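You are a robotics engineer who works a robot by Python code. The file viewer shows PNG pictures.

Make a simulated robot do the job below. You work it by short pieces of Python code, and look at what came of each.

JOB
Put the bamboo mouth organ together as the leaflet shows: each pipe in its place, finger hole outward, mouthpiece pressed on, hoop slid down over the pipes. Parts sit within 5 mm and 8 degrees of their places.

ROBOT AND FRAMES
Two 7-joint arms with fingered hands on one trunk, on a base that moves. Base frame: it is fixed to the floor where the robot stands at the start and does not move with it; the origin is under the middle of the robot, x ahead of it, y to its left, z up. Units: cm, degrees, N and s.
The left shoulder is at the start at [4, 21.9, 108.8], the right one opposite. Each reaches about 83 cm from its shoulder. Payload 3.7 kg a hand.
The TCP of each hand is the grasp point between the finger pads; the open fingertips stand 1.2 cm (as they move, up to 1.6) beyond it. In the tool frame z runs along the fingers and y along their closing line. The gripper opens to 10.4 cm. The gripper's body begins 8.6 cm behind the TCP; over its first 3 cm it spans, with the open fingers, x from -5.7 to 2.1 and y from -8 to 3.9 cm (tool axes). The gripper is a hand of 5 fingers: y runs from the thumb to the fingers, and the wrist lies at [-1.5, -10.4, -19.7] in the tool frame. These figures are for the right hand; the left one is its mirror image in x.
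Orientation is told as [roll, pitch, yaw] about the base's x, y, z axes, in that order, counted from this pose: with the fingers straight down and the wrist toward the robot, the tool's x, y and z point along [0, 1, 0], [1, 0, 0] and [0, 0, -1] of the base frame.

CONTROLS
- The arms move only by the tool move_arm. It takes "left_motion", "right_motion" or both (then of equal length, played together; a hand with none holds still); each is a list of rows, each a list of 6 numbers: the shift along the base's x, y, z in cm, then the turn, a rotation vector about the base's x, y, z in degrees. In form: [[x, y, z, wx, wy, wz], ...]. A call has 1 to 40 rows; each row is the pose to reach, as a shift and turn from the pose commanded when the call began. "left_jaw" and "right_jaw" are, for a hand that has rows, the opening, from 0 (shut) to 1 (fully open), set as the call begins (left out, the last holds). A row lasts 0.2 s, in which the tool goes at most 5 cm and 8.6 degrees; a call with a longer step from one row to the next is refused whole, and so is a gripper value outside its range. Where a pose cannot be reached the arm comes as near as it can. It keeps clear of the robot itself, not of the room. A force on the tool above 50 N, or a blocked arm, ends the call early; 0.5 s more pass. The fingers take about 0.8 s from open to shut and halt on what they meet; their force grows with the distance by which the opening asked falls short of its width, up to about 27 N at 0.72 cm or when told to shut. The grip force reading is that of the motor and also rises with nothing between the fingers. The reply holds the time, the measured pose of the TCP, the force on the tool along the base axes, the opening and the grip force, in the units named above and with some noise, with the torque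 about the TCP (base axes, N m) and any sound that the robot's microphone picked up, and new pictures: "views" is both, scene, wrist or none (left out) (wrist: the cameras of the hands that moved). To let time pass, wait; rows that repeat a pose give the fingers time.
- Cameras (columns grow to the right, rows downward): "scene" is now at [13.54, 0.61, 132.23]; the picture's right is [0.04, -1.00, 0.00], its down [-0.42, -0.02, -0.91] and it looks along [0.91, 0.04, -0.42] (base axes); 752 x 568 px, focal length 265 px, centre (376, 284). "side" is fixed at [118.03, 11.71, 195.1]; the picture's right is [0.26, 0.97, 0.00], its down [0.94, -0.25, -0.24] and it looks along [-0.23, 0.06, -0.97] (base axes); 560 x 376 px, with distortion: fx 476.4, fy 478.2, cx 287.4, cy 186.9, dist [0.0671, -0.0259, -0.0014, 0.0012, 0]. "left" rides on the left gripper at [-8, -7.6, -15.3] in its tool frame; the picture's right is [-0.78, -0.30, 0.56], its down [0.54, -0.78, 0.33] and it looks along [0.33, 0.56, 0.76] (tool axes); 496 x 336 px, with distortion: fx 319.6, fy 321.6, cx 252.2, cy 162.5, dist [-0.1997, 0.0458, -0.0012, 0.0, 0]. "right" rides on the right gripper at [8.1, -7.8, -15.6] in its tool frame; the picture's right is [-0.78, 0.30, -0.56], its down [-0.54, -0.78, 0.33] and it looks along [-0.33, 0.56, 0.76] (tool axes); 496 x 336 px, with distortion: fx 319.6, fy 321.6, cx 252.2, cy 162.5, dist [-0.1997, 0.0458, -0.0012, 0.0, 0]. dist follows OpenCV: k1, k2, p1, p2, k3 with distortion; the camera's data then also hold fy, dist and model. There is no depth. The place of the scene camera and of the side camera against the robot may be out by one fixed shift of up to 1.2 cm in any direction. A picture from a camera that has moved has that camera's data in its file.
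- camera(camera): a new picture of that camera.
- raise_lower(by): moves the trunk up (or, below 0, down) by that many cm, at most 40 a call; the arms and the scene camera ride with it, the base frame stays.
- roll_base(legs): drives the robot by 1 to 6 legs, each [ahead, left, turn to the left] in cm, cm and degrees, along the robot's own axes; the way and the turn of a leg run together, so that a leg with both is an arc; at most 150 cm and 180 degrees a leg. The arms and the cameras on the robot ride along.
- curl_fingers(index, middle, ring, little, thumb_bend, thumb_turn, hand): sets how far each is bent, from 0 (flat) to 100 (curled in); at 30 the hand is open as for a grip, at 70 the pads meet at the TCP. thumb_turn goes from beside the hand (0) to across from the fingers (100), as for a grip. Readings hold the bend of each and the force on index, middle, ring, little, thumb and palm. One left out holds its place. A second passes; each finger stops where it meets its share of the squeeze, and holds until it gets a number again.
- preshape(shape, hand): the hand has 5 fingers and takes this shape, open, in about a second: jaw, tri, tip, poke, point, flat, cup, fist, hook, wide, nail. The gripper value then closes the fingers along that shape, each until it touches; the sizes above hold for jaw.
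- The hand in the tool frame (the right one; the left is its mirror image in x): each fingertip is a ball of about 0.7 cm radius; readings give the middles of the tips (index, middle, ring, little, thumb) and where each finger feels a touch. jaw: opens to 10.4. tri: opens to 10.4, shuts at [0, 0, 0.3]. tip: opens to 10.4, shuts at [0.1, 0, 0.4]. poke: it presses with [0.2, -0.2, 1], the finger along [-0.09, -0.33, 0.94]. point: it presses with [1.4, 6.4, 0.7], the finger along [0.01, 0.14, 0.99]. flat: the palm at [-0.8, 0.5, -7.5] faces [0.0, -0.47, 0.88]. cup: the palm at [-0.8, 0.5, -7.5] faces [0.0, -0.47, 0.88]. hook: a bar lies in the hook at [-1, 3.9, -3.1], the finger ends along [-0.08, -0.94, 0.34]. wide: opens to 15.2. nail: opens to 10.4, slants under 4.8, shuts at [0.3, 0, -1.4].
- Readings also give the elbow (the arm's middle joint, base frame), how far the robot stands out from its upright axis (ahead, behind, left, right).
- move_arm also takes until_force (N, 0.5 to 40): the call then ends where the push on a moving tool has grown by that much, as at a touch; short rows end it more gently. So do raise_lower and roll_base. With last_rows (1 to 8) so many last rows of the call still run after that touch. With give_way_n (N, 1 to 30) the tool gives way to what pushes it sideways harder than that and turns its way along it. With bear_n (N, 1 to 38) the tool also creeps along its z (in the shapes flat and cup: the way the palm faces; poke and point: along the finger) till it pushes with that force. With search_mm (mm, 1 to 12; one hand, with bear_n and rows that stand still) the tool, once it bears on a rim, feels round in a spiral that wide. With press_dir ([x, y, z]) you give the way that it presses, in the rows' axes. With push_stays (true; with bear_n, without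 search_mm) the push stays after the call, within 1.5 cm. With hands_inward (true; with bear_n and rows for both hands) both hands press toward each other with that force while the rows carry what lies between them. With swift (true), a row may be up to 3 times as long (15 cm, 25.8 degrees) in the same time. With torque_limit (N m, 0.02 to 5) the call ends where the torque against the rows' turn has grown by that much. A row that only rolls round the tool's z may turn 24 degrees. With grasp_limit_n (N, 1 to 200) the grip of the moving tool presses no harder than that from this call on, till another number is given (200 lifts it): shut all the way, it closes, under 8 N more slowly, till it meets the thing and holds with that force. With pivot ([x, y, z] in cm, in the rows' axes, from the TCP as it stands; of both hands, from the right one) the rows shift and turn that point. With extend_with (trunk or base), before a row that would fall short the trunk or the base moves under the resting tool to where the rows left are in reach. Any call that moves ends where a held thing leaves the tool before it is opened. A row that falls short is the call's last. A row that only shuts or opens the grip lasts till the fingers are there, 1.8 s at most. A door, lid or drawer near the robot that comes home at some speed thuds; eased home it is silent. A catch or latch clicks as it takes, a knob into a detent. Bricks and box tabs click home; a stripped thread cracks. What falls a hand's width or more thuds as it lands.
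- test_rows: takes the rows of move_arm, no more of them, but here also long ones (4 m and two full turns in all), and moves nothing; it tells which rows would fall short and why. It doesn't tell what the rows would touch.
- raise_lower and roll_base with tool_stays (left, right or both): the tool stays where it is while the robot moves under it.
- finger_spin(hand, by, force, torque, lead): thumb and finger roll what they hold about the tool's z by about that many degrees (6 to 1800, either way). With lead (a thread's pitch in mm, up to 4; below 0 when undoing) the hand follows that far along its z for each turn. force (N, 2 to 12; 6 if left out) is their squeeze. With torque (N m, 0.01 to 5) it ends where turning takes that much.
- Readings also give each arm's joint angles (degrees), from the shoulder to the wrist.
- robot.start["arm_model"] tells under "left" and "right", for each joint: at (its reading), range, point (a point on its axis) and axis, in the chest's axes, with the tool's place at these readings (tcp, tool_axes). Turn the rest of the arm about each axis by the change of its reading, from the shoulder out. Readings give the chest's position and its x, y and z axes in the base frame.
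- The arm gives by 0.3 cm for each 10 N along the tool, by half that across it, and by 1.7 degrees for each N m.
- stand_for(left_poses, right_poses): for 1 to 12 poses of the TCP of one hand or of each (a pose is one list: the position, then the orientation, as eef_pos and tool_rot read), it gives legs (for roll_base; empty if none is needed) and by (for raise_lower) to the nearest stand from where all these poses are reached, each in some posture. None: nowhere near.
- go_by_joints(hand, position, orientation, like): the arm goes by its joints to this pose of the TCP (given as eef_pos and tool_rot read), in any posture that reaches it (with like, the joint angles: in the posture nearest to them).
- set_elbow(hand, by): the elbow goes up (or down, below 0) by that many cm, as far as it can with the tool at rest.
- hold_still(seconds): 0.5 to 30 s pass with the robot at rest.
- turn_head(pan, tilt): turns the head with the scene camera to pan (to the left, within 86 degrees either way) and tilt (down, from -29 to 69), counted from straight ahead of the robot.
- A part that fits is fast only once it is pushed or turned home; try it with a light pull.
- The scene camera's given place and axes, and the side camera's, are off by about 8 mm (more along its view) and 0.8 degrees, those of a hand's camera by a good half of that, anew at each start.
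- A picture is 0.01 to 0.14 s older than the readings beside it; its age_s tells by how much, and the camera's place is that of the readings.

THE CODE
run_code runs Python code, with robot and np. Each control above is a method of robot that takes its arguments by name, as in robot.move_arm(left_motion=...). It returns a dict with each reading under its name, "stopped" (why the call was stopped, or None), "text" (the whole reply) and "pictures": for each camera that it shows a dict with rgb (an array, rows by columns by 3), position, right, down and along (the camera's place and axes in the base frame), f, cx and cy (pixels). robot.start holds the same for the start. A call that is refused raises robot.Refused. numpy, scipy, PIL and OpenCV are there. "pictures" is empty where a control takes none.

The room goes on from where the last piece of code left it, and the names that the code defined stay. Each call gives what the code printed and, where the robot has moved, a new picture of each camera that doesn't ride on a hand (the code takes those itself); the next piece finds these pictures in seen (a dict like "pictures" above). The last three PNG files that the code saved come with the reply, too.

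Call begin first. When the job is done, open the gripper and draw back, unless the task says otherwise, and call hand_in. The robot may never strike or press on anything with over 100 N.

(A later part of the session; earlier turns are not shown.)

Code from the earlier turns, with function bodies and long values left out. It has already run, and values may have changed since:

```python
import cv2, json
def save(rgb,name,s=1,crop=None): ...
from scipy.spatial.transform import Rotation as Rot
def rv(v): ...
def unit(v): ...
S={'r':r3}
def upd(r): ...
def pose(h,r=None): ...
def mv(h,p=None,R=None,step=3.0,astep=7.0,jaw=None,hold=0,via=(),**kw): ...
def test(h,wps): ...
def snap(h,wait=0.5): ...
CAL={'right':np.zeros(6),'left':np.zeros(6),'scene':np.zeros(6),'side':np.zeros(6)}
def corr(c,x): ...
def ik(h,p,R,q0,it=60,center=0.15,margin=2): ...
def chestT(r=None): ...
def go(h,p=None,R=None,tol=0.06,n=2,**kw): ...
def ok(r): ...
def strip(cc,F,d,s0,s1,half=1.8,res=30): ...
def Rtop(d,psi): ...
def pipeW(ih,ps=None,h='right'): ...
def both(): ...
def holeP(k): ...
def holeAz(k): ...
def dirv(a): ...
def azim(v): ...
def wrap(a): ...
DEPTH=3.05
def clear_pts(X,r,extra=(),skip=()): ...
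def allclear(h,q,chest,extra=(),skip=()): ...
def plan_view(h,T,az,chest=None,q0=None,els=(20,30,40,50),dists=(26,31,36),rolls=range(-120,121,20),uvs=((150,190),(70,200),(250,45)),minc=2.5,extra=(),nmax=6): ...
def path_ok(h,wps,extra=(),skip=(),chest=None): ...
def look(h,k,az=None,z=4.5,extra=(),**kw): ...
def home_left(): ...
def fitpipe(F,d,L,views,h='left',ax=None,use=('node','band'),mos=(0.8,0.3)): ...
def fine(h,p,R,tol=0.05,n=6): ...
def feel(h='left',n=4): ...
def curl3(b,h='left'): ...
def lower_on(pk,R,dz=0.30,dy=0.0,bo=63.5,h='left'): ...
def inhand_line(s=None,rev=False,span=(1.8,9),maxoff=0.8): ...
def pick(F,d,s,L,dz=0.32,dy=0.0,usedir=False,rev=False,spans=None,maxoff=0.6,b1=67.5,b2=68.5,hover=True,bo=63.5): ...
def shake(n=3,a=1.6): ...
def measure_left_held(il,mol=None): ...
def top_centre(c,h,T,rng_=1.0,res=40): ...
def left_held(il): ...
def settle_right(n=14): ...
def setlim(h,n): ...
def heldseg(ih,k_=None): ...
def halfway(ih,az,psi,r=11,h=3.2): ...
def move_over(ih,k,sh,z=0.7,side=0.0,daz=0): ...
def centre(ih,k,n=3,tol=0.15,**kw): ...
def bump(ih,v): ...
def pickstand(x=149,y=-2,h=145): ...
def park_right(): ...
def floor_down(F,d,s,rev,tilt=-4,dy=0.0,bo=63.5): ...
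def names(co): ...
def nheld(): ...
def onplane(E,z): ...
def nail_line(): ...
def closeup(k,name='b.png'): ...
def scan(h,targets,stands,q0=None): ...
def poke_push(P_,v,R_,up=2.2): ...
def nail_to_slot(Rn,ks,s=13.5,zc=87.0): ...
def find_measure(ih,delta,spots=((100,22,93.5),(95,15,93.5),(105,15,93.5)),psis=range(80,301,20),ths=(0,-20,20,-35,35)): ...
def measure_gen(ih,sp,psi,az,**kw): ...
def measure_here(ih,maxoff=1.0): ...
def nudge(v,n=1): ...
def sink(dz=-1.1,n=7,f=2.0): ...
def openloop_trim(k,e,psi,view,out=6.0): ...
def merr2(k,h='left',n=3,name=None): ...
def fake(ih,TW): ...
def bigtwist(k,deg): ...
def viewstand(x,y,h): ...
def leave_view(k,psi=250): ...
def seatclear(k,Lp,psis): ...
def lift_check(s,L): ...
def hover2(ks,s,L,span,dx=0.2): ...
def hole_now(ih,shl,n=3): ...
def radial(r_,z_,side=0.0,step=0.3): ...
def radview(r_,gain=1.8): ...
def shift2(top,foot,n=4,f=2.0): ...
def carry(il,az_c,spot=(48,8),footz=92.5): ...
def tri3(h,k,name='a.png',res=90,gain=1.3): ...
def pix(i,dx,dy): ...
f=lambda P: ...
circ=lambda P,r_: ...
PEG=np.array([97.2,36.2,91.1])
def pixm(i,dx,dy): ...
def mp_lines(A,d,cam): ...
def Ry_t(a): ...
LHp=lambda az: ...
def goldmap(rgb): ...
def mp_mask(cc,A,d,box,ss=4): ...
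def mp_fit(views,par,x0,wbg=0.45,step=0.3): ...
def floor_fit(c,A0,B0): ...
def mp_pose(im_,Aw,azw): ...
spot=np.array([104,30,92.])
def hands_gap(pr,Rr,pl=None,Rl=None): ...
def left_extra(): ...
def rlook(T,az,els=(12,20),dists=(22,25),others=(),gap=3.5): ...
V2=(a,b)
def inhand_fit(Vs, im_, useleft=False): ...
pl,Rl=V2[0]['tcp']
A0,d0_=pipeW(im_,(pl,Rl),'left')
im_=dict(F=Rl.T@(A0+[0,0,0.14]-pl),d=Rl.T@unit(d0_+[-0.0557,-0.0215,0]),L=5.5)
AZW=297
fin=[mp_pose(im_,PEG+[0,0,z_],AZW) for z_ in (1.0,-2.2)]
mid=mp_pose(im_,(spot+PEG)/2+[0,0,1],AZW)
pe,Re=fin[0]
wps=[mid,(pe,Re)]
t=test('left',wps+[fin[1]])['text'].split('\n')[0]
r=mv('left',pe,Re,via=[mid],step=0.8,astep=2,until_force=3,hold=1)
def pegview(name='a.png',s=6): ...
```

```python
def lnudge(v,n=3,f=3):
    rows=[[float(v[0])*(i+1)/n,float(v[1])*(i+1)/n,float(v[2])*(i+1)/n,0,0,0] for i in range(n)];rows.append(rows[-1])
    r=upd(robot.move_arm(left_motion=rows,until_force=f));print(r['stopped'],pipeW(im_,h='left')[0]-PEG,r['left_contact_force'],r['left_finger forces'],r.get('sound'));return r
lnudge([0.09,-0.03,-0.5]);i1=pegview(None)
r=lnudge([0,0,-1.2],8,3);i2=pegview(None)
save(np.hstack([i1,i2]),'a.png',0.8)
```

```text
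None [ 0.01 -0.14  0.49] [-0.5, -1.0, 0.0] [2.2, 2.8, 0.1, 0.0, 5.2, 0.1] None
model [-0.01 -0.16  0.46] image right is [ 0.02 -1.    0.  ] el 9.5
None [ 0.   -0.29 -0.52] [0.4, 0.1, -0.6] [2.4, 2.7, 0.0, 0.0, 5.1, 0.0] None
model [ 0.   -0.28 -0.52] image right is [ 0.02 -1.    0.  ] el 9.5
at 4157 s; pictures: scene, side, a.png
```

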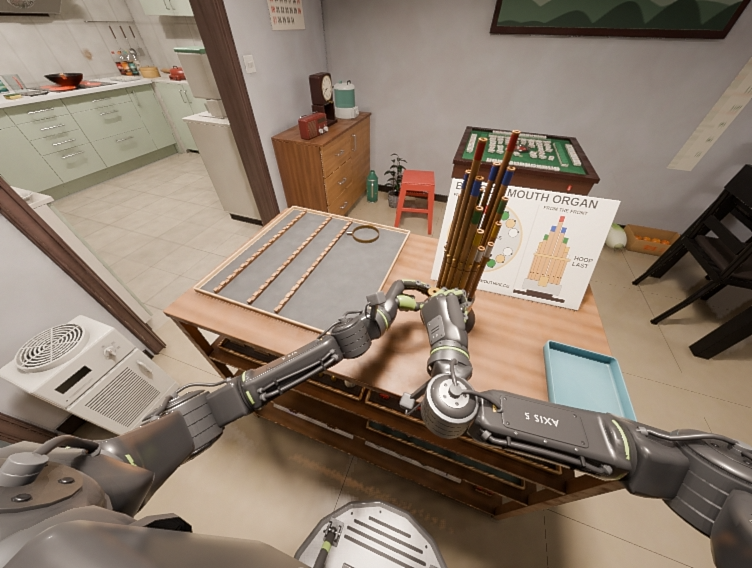

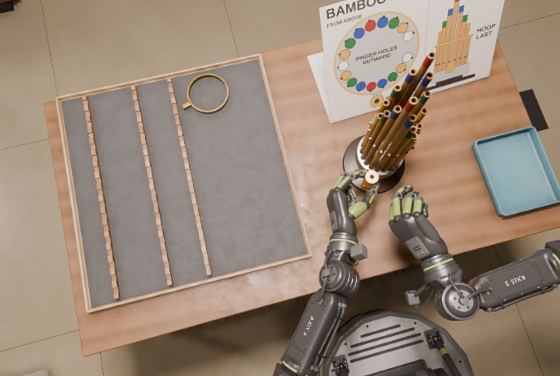

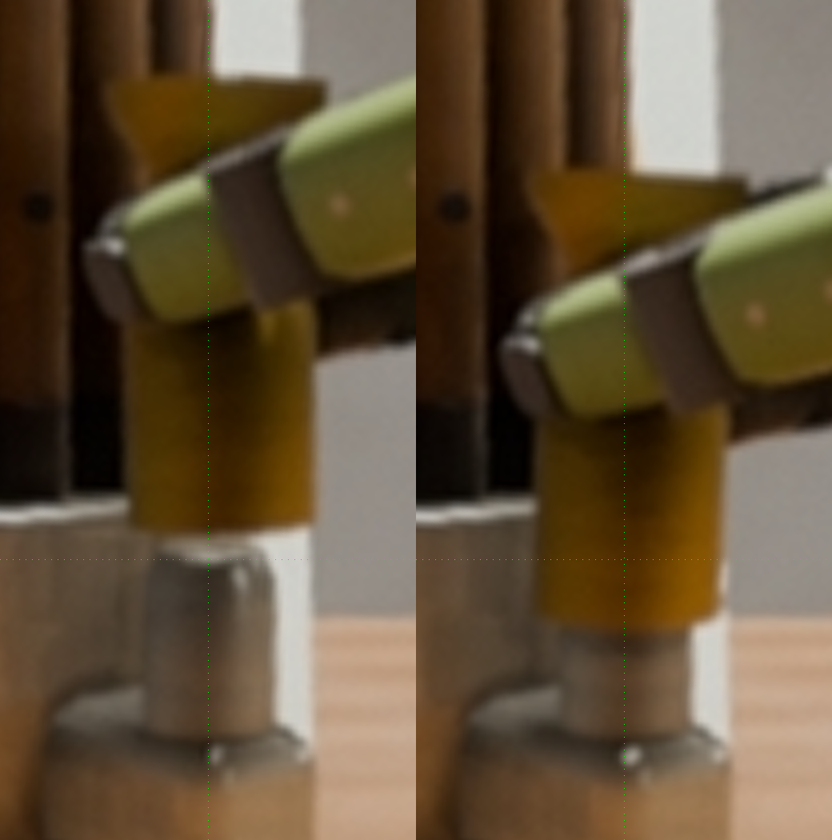

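```python
r=lnudge([0,0.14,-0.5],4,4);i1=pegview(None)
r=lnudge([0,0.03,-1.2],10,4);i2=pegview(None);print(r['text'][:600])
save(np.hstack([i1,i2]),'a.png',0.8)
```

```text
None [ 0.01 -0.07 -0.93] [-0.5, -0.4, 3.6] [2.5, 3.3, 0.0, 0.0, 5.3, 0.0] None
model [ 0.01 -0.06 -0.94] image right is [ 0.02 -1.    0.  ] el 9.4
stopped in row 9 (left hand): the force on the tool changed by as much as was asked; the commanded pose now lies on the row's line, as far along as the tool got [ 0.   -0.09 -1.7 ] [-0.7, -0.5, 2.3] [2.4, 3.4, 0.0, 0.0, 5.4, 0.0] None
model [ 0.   -0.14 -1.71] image right is [ 0.02 -1.    0.  ] el 9.5
t: 4161.0
left_eef_pos: [97.67, 35.83, 92.85]
left_tool_rot: [-76.5, -3.9, -152.8]
left_contact_force: [-0.7, -0.5, 2.3]
left_torque: [0.03, 0.04, -0.02]
left_opening: 1.65
left_grasp_force: 5.3
left_shape: fingers
left_bend: [62.0, 61.0, 100.0, 100.0, 67.0, 100.0]
left_finger forces: [2.4, 3.4, 0.0, 0.0, 5.4, 0.0]
left_fingertips: [[-0.76, 1.75, 0.53], [1.15, 1.77, 0.6], [2.51, -1.01, -6.23], [3.64, -1.04, -6.67], [-0.08, -1.39, 0.43]]
left_touch: [[-0.59, 1.06, 0.47], [1.02, 1.31, 0.45], -, -, [-0.01, -0.85, 0.36]]
left_joint angles: [20.1, 26.4, -40.9, 97.3, -14.2, -20.1, 126.0]
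left_elbow:
at 4162 s; pictures: scene, side, a.png
```

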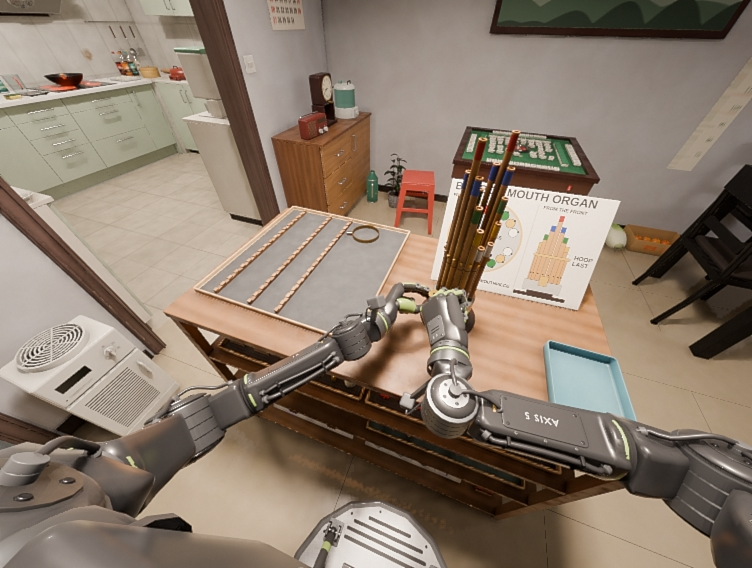

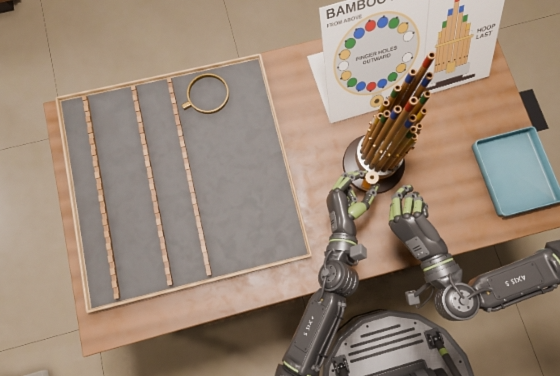

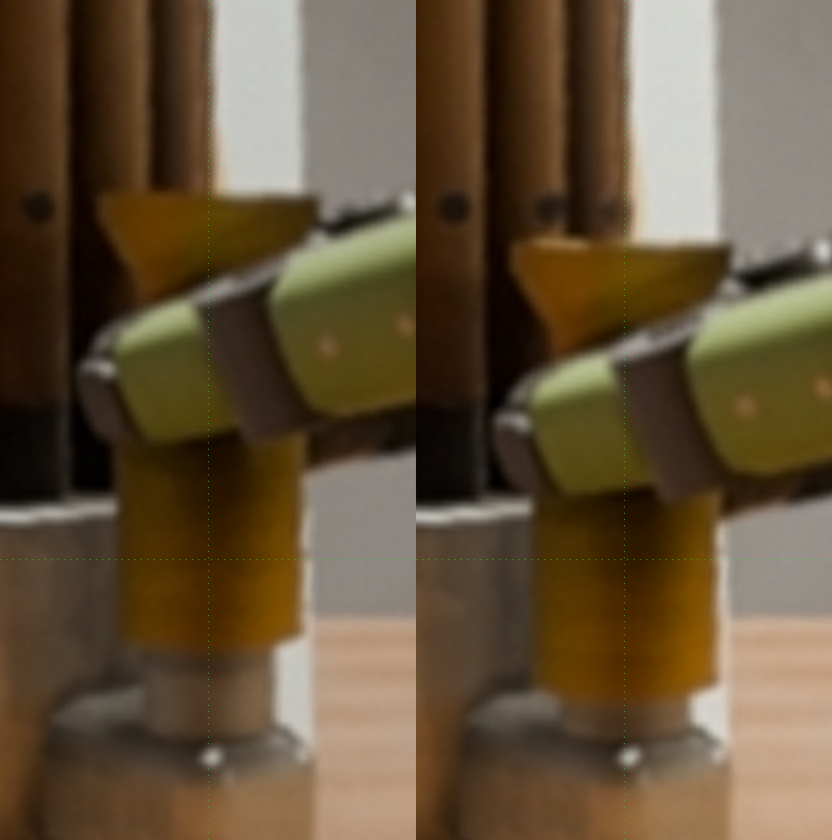

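```python
r=lnudge([0,0.0,-1.0],10,10);i1=pegview(None);print(r['text'][-400:])
upd(robot.hold_still(seconds=1));print(S['r']['left_contact_force']);feel(n=1)
save(i1,'a.png',0.8)
```

```text
None [-0.13 -0.02 -2.09] [-1.6, 0.5, 7.7] [3.4, 3.6, 0.0, 0.1, 6.4, 0.0] None
model [-0.13 -0.02 -2.1 ] image right is [ 0.02 -1.    0.  ] el 9.5
_elbow: [124.56, 71.45, 104.37]
left joints allow a turn about the tool's z of: [320.0, -150.0]
trunk travel left (down, up): [-44.9, 2.2]
robot x, y, heading: [154.74, 41.04, -179.1]
stands out: [60.8, 30.8, 42.4, 36.4]
chest position: [154.42, 40.76, 121.23]
chest axes: [[-0.9999, -0.0115, -0.0012], [0.0115, -0.9999, -0.0005], [-0.0012, -0.0005, 1.0]]
head pan, tilt: [20.0, 44.9]
stops so far: 1
[0.0, -0.7, 8.9]
  t 4165.9 z 92.45 Fz 8.55 ff [3.4 3.5 6.3] tipz [0.53 0.6  0.43] touchz [0.59 0.48 0.43] dz [ 0.06 -0.12  0.  ] y [ 1.23  1.26 -0.92] b [61.0, 61.0, 67.0]
at 4166 s; pictures: scene, side, a.png
```

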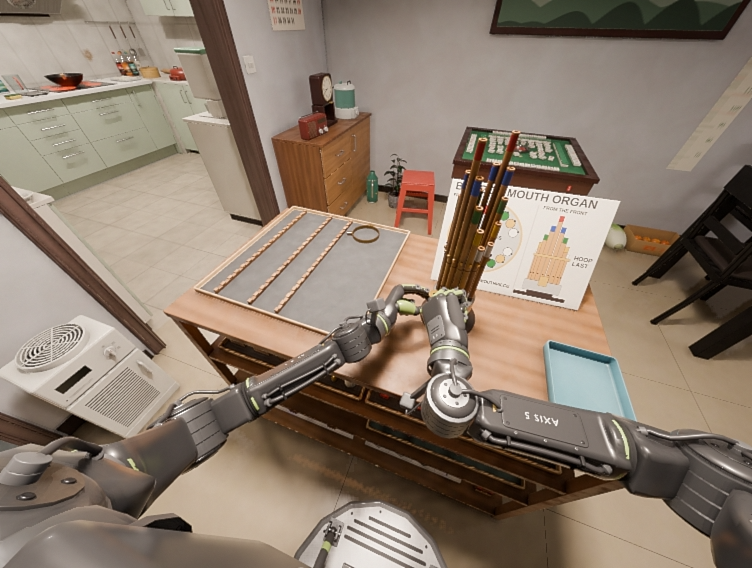

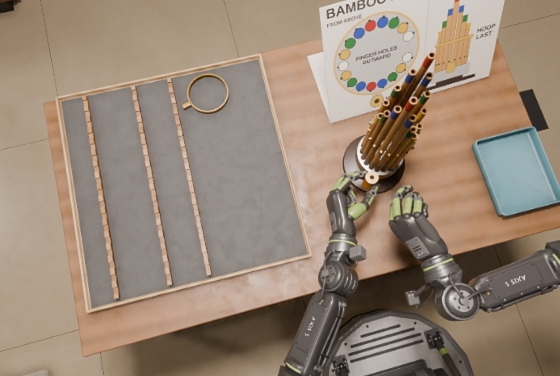

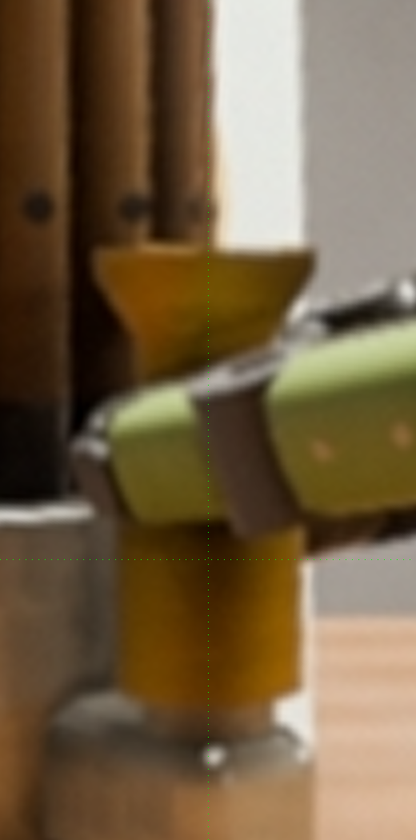

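```python
lnudge([0.1,0,0.5],3,12)
curl3(60);curl3(52)
p,R=pose('left');ok(mv('left',p-5*R[:,2]+[0,0,1],R,step=1.0,until_force=4))
i1=pegview(None);save(i1,'a.png',0.8)
MT=PEG+[0,0,3.65]
def poke_pose(P,psi=142,th=30):
    R_=rv(dirv(psi-90)*th)@Rtop([0,0,1],psi)
    if R_[:,2]@dirv(psi)<0: R_=rv(dirv(psi-90)*-th)@Rtop([0,0,1],psi)
    return np.array(P)-R_@np.array([-0.2,-0.2,1.0]),R_
for psi in (142,155,170):
    pp,Rp=poke_pose(MT,psi);o,A=chestT();q,e,mg=ik('left',A.T@(pp-o),A.T@Rp,S['r']['left_joint angles'])
    print(psi,Rp@[0.09,-0.33,0.94],round(e,2),int(mg),np.round(q),{a:round(float(b),1) for a,b in allclear('left',q,(o,A)).items()},round(hands_gap(*pose('right'),pp,Rp),1))
```

```text
None [ 0.02 -0.03 -2.14] [-1.4, 0.5, 3.3] [3.3, 3.9, 0.0, 0.0, 5.4, 0.0] None
model [ 2.31 -4.36  0.2 ] image right is [ 0.02 -1.    0.  ] el 9.4
142 [-0.2   0.04 -0.98] 0.0 43 [ 70.  41. -89. 101.  19. -25.  60.] {'pipes': 0.2, 'chest': -0.5, 'leaflet': 21.9, 'table': 9.7} 0.9
155 [-0.2  -0.   -0.98] 0.0 38 [ 59.  37. -76. 106.   9. -45.  64.] {'pipes': 0.2, 'chest': -0.5, 'leaflet': 22.1, 'table': 9.7} -2.6
170 [-0.2  -0.06 -0.98] 0.0 37 [ 53.  29. -71. 107.  -1. -66.  69.] {'pipes': 0.2, 'chest': -0.5, 'leaflet': 22.3, 'table': 9.7} -4.0
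at 4172 s; pictures: scene, side, a.png
```

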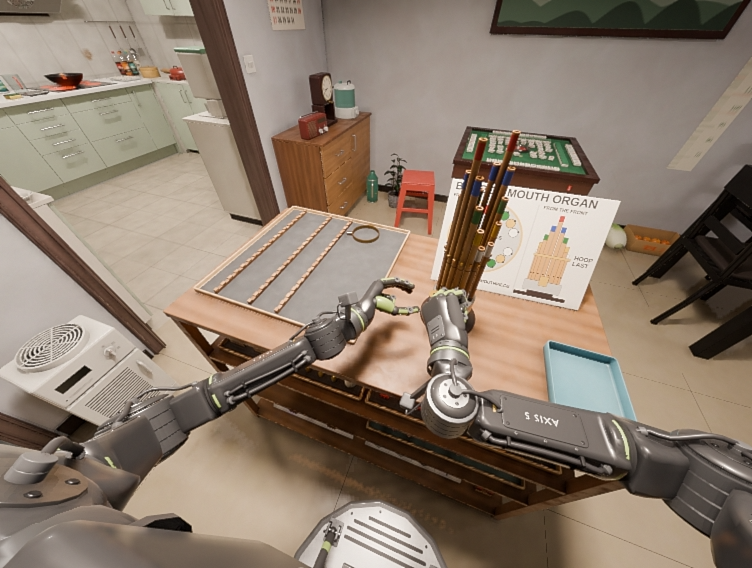

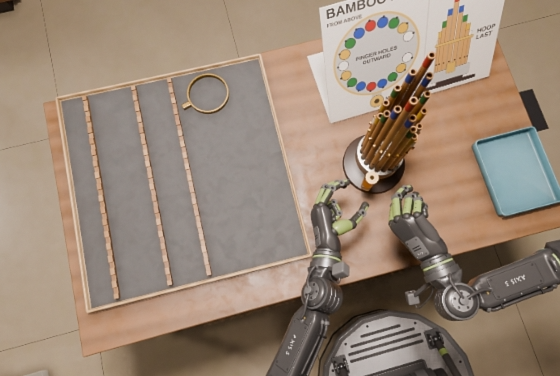

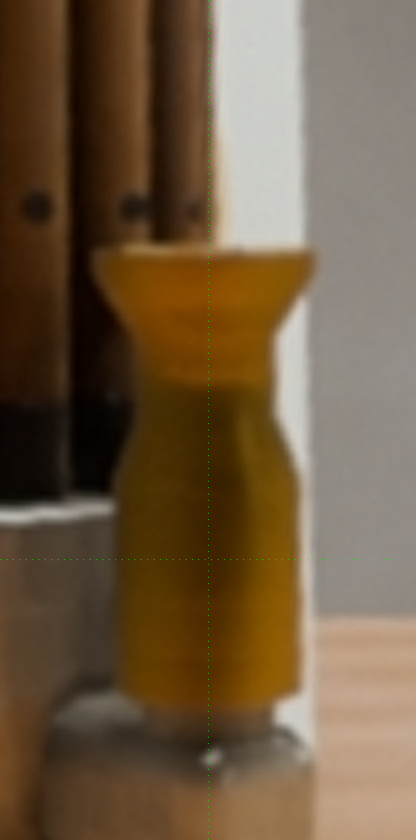

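```python
im_held=dict(im_);im_=dict(F=np.array([0,0,-5.]),d=np.array([0,0,-1.]),L=5.5)
p,R=pose('left');ok(go('left',p+[2,-5,4],R,tol=1))
PSI,TH=136,42
MT=PEG+[0,0,3.8];pp,Rp=poke_pose(MT,PSI,TH);pre=(pp+3*dirv(322)+[0,0,4],Rp)
x=rlook(PEG+[0,0,1],55,els=(8,14),dists=(27,30),others=[(pp,Rp),pre],gap=2.5)
upd(robot.preshape(shape='poke',hand='left'));print(S['r']['left_fingertips'])
p,R=pose('left');Rmid=rv(Rot.from_matrix(Rp@R.T).as_rotvec(degrees=True)*0.5)@R
wps=[((p+pre[0])/2+3*dirv(322)+[0,0,2],Rmid),pre,(pp+[0,0,1.5],Rp)]
print(path_ok('left',wps[:2])[:3],[round(hands_gap(*pose('right'),*w),1) for w in wps])
t=test('left',wps+[(pp-[0,0,1],Rp)])['text'];print(t);assert t.startswith('every')
ok(go('left',*pre,via=wps[:1],step=1.5,astep=4,tol=0.3))
r=mv('left',pp+[0,0,1.5],Rp,step=0.6,until_force=2.5,hold=1);assert not r['stopped'];print(fine('left',pp+[0,0,1.5],Rp))
i1=pegview(None);save(i1,'a.png',0.8);save(S['b']['rgb'],'b.png',1.5)
```

```text
path clearance 4.9 margin 26
rlook 55 8 27 (130, 120) -120 [83.5, 45.4, -116.2, 115.3, -66.5, -20.8, 22.9]
[[-0.18, 0.47, 0.46], [0.95, -0.38, -4.15], [2.49, -0.68, -5.2], [3.95, -0.87, -5.5], [-1.2, 0.2, -3.84]]
(np.float64(3.7998268183292887), np.float64(28.68572931650567), np.float64(3.308235002730014e-06)) [np.float64(9.4), np.float64(5.4), np.float64(5.6)]
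every row is in reach
left fingertips at the last pose, as now bent (base frame): [[97.3, 36.3, 94.8], [99.2, 33.0, 97.7], [98.7, 31.2, 98.2], [98.0, 30.0, 98.3], [100.1, 34.9, 97.7]]
[-0.07 -0.03  0.04]
model [ 2.58 -2.87  9.92] image right is [ 0.82 -0.58  0.  ] el 10.1
at 4191 s; pictures: scene, side, a.png, b.png
```

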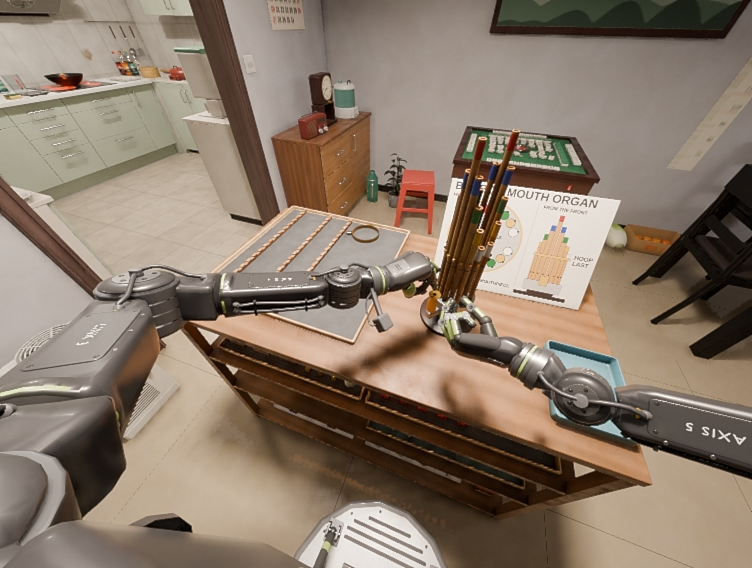

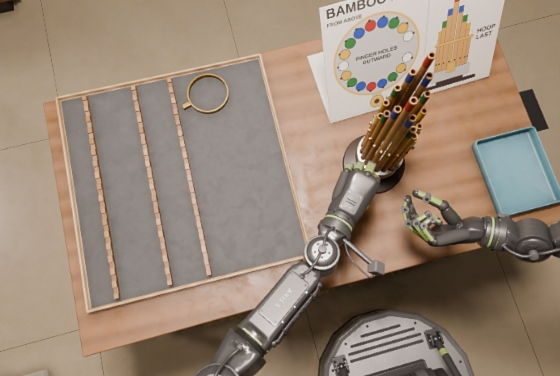

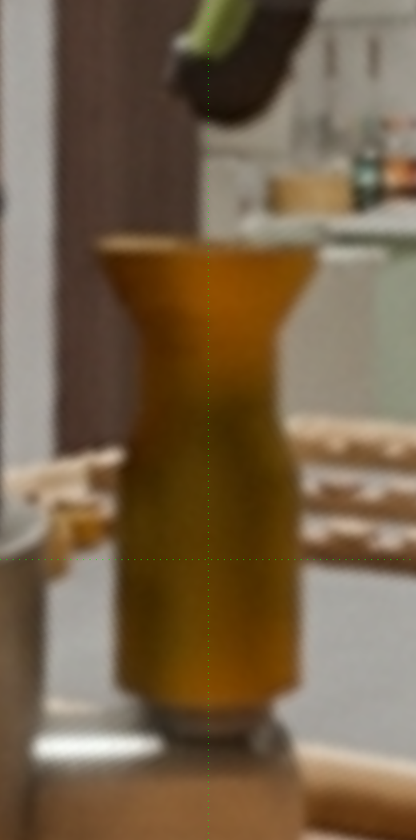

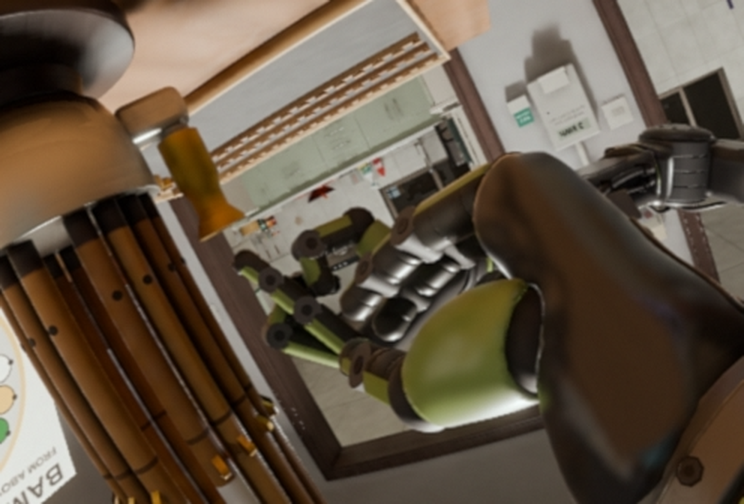

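```python
v=-0.2*dirv(322);lnudge([v[0],v[1],-0.8])
ims=[pegview(None)]
r=lnudge([0,0,-1.2],8,5);print(pose('left')[0]);ims.append(pegview(None))
r=lnudge([0,0,-0.8],8,10);upd(robot.hold_still(seconds=0.7));print(pose('left')[0],S['r']['left_contact_force']);ims.append(pegview(None))
save(np.hstack(ims),'a.png',0.8)
```

```text
None [ 2.48 -2.68  9.22] [0.3, 0.2, -0.1] [0.1, 0.1, 0.0, 0.0, 0.0, 0.0] None
model [ 2.49 -2.68  9.22] image right is [ 0.82 -0.58  0.  ] el 10.1
stopped in row 9 (left hand): the force on the tool changed by as much as was asked; the commanded pose now lies on the row's line, as far along as the tool got [ 2.42 -2.78  8.17] [0.6, -0.4, 0.9] [1.7, 0.0, 0.0, 0.0, 0.1, 0.1] None
[97.21 35.75 95.56]
model [ 2.43 -2.76  8.16] image right is [ 0.82 -0.58  0.  ] el 10.1
None [ 2.32 -2.82  7.92] [-0.1, -0.6, 8.5] [8.0, 0.0, 0.1, 0.1, 0.0, 0.1] None
[97.03 35.91 95.29] [-0.7, -0.3, 7.7]
model [ 2.27 -2.62  7.86] image right is [ 0.82 -0.58  0.  ] el 10.1
at 4199 s; pictures: scene, side, a.png
```

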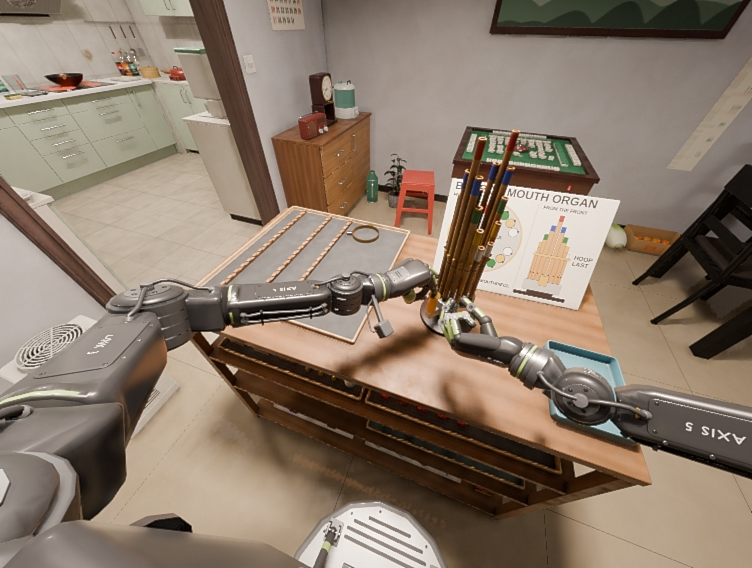

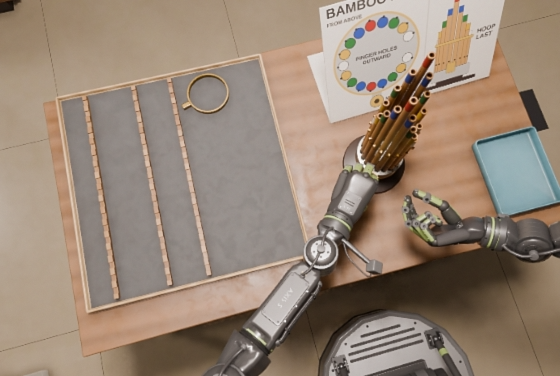

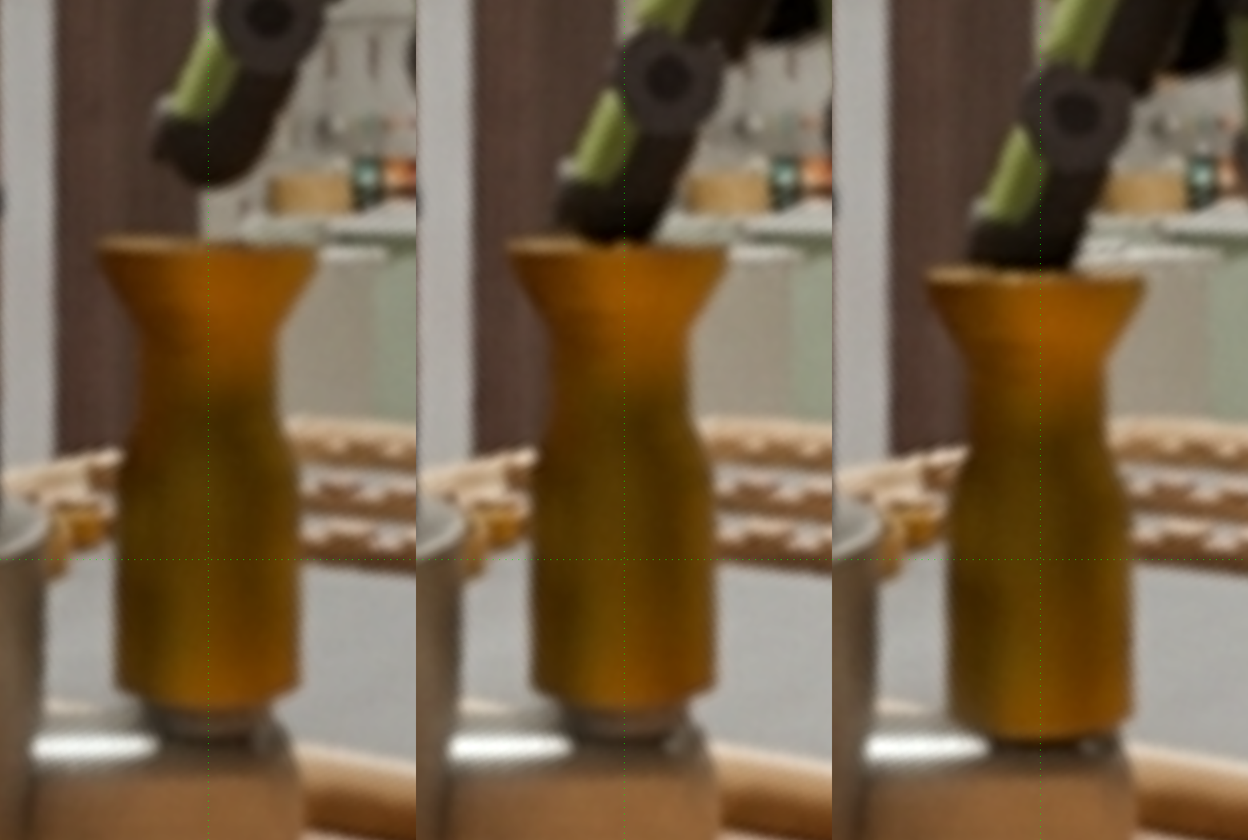

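```python
ims=[ims[-1]]
r=lnudge([0.05,0,-0.7],7,8);upd(robot.hold_still(seconds=0.7));print(pose('left')[0],S['r']['left_contact_force']);ims.append(pegview(None))
upd(robot.move_arm(left_motion=[[0.1*i*0.79,-0.1*i*0.61,0.5*i,0,0,0] for i in (1,2,3,4,5,6,6)]));ims.append(pegview(None))
save(np.hstack(ims),'a.png',0.8)
```

```text
stopped in row 8 (left hand): the force on the tool changed by as much as was asked; the commanded pose now lies on the row's line, as far along as the tool got [ 2.34 -2.7   7.71] [-0.1, -0.2, 3.4] [3.8, 0.0, 0.1, 0.0, 0.0, 0.0] None
[97.08 35.86 95.18] [-1.2, -0.1, 4.7]
model [ 2.39 -2.73  7.69] image right is [ 0.82 -0.58  0.  ] el 10.1
model [ 2.67 -3.08 10.52] image right is [ 0.82 -0.58  0.  ] el 10.1
at 4204 s; pictures: scene, side, a.png
```

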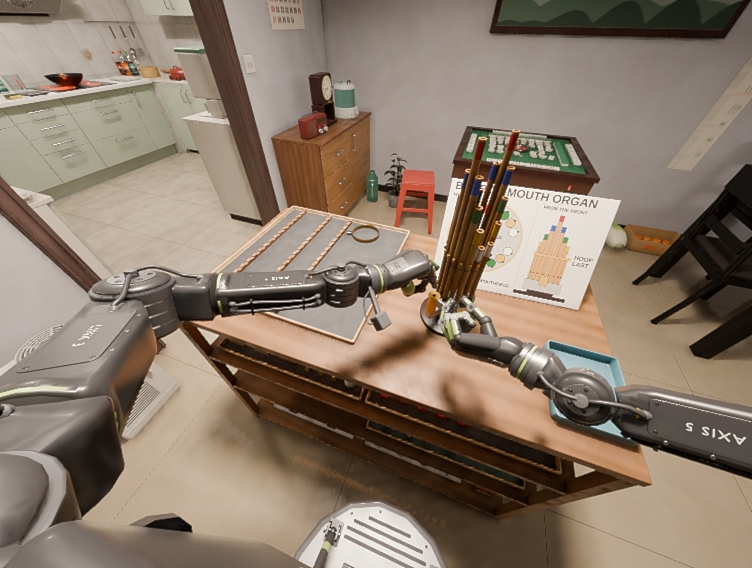

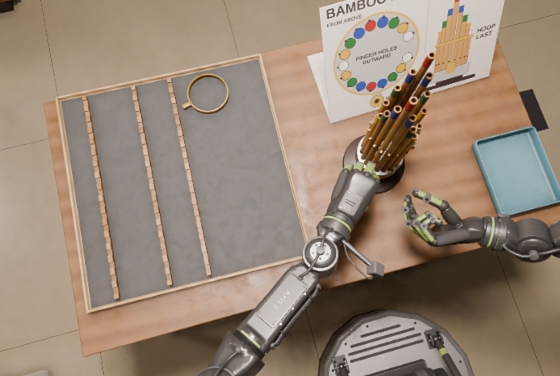

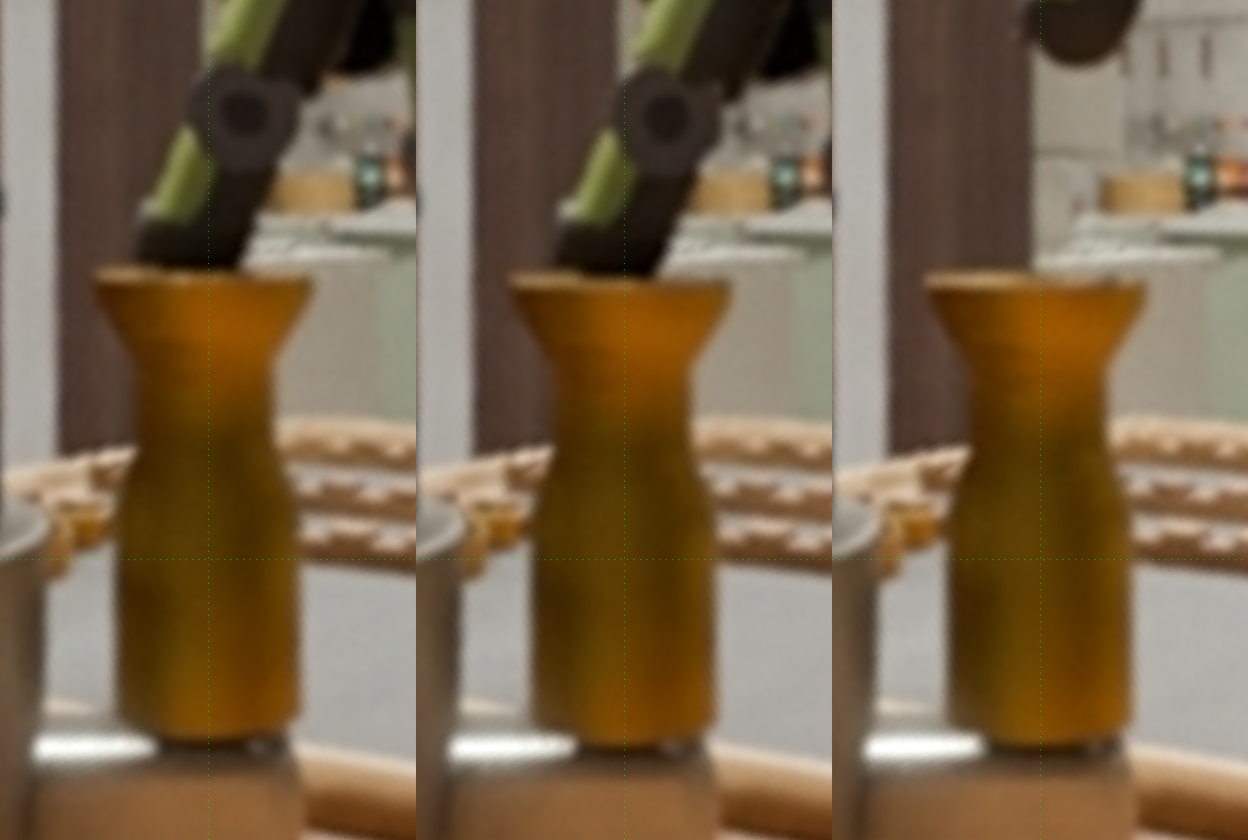

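```python
ims=[ims[-1]]
lnudge([-0.47,0.37,-2.4],5,3)
r=lnudge([0,0,-2.0],20,20);print(pose('left')[0])
upd(robot.move_arm(left_motion=[[0.15*i*0.79,-0.15*i*0.61,0.5*i,0,0,0] for i in (1,2,3,4,5,6,6)]));ims.append(pegview(None))
save(np.hstack(ims),'a.png',0.8)
```

```text
None [ 2.32 -2.55  8.26] [0.3, -0.2, 1.1] [0.1, 0.0, 0.0, 0.0, 0.1, 0.0] None
None [ 2.42 -2.74  7.49] [1.2, -0.7, 18.5] [18.8, 0.0, 0.0, 0.0, 0.0, 0.1] None
[97.13 35.85 94.97]
model [ 3.07 -3.12  9.29] image right is [ 0.82 -0.58  0.  ] el 10.1
at 4213 s; pictures: scene, side, a.png
```

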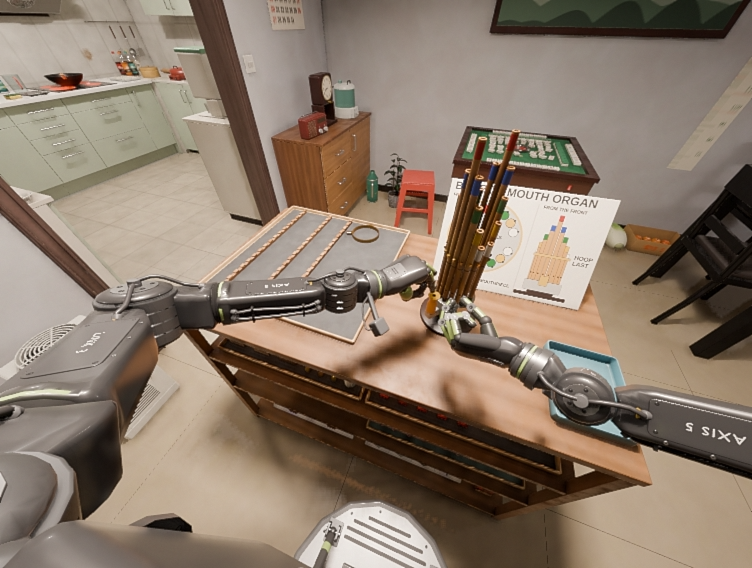

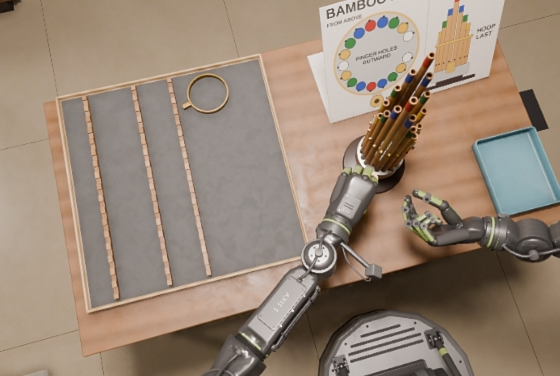

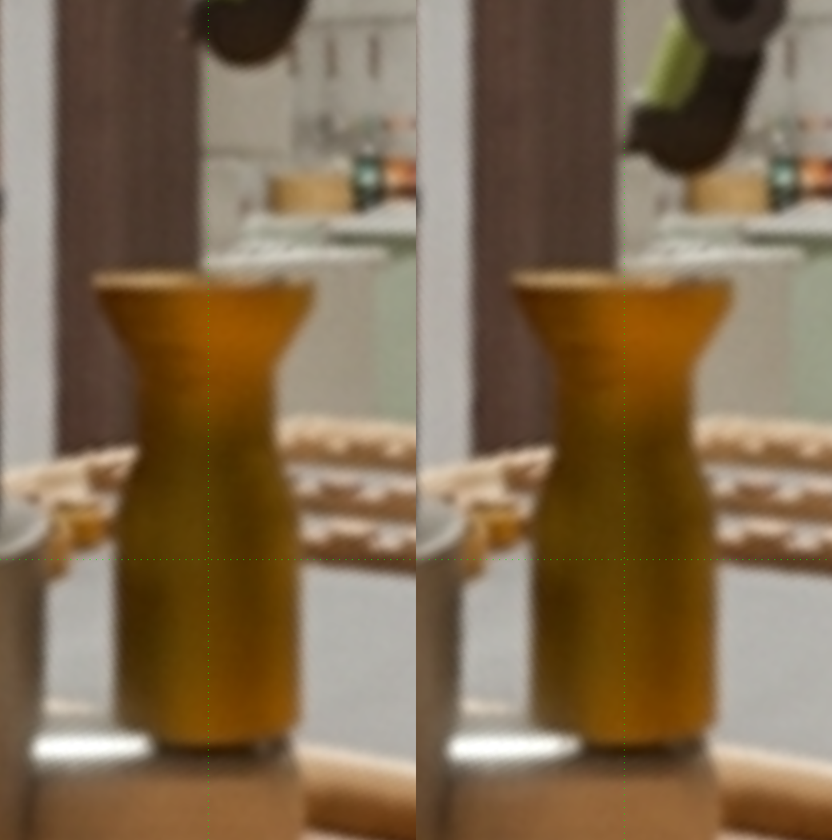

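```python
MP_ON=True
p,R=pose('left');ok(go('left',p+6*dirv(322)+[0,0,5],R,tol=1))
upd(robot.preshape(shape='tri',hand='left'));upd(robot.move_arm(left_motion=[[0]*6]*2,left_jaw=0.2));setlim('left',5);curl3(63.5)
_clear_pts0=clear_pts
MPSEG=[(PEG+[0.6,-0.5,-2],PEG+[0.6,-0.5,3]),(PEG+[0,0,2.9]+0.9*dirv(52),PEG+[0,0,2.9]-0.9*dirv(52))]
def clear_pts(X,r,extra=(),skip=()): return _clear_pts0(X,r,list(extra)+MPSEG,skip)
home_left()
def tri3(h,k,name='a.png',res=80,gain=1.3):
    c=snap(h);S['c']=c;cc=corr(c,CAL[h]);F=holeP(k)-[0,0,DEPTH];im,n,v,D=strip(cc,F,np.array([0,0,1.]),2.3,17.3,2.3,res)
    im=np.clip(im.astype(float)*gain,0,255).astype(np.uint8).copy();cam=cc['position']
    def lat(P):
        w=(P-cam)[:2];f_=(F-cam)[:2];t=(f_@v[:2])/(w@v[:2]);return (t*w-f_)@n[:2]
    for j in (k-1,k,k+1):
        if not 1<=j<=17: continue
        c0=lat(holeP(j));hl=lat(holeP(j)+0.62*dirv(holeAz(j)));y=lambda o_:int(round((2.3+o_)*res))
        for sg_ in (-1,1): im[np.clip(y(c0+sg_*0.62),0,im.shape[0]-1),int(3.2*res):int(3.7*res)]=(0,255,255)
        im[np.clip(y(hl),0,im.shape[0]-1),int(3.6*res):int(4.2*res)]=(0,255,0)
        cv2.putText(im,str(j),(int(7*res),y(c0)+8),cv2.FONT_HERSHEY_SIMPLEX,0.8,(255,255,255),2)
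    print(k,{j:round(float(wrap(holeAz(j)-azim(cam-holeP(j)))),1) for j in (k-1,k,k+1) if 1<=j<=17})
    if name: save(im,name,1.0)
    return im
def facing(h,k,az=None,**kw):
    a=dict(z=6,els=(10,18,26),dists=(23,26),rolls=range(-140,141,20),uvs=((150,190),(70,200),(250,45)) if h=='left' else ((420,200),(350,190),(250,45),(130,120)));a.update(kw)
    look(h,k,az,**a);return tri3(h,k,None)
ims=[facing('right',16),facing('right',2,82)]
save(np.vstack(ims),'a.png',1.0)
```

```text
path clearance 8.5 margin 22
path clearance 5.0 margin 22
look right 16 12.595054295625516 10 23 (250, 45) -60 [79.9, 35.3, -97.7, 117.0, 9.0, -80.1, 30.4]
16 {15: -23.3, 16: 0.2, 17: 23.7}
path clearance 2.3 margin 29
look right 2 82 10 23 (250, 45) -80 [87.8, 30.8, -106.0, 51.8, -2.6, 44.1, 3.0]
2 {1: -13.1, 2: 10.5, 3: 33.8}
at 4232 s; pictures: scene, side, a.png
```

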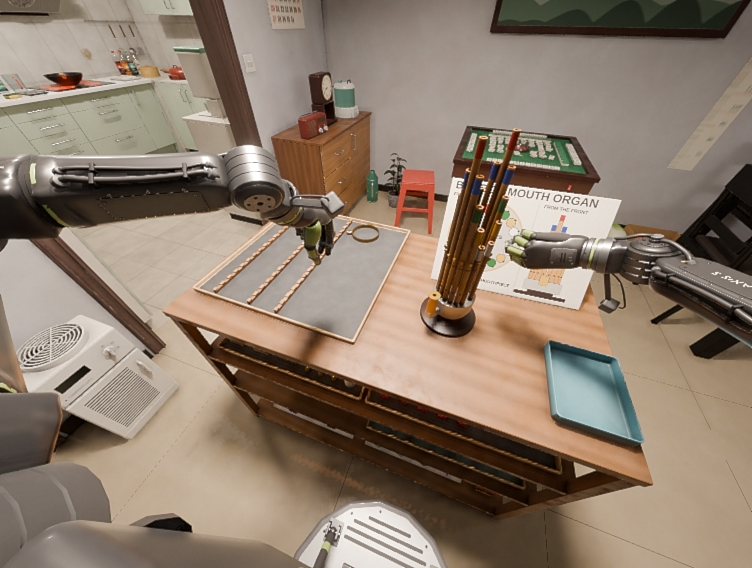

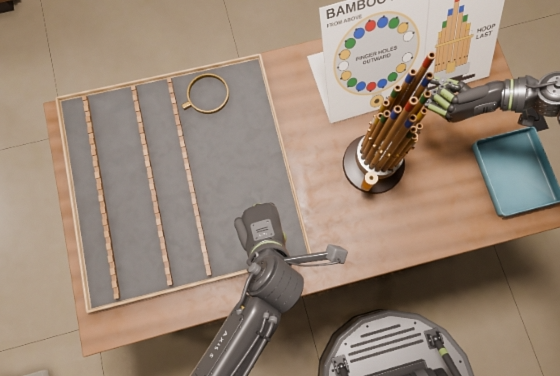

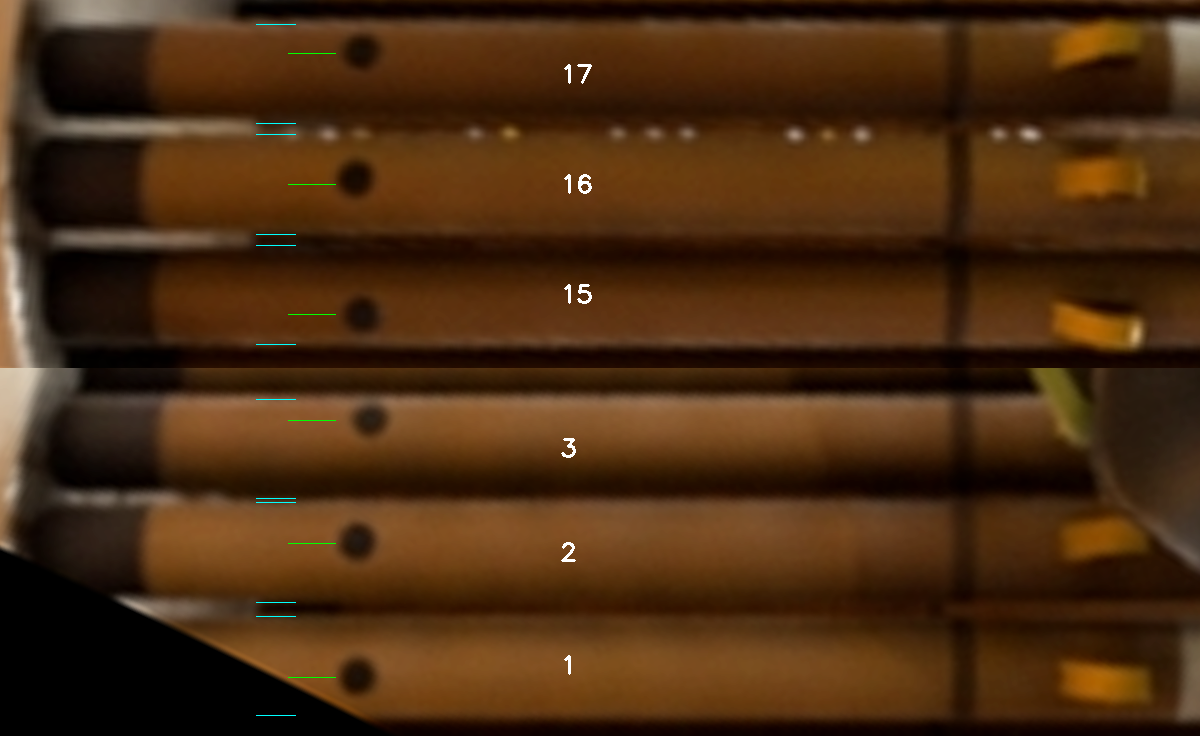

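```python
ims=[facing('right',16,22,dists=(20,22)),facing('right',16,3,dists=(20,22))]
save(np.vstack(ims),'a.png',1.0)
```

```text
path clearance 2.0 margin 37
look right 16 22 10 20 (130, 120) -20 [24.1, 26.2, -31.3, 107.9, 1.6, -30.8, 12.1]
16 {15: -33.1, 16: -9.3, 17: 14.8}
path clearance 2.9 margin 29
look right 16 3 10 20 (130, 120) -20 [15.4, 10.2, -29.7, 113.5, -31.7, -46.8, 21.7]
16 {15: -13.8, 16: 10.4, 17: 34.2}
at 4238 s; pictures: scene, side, a.png
```

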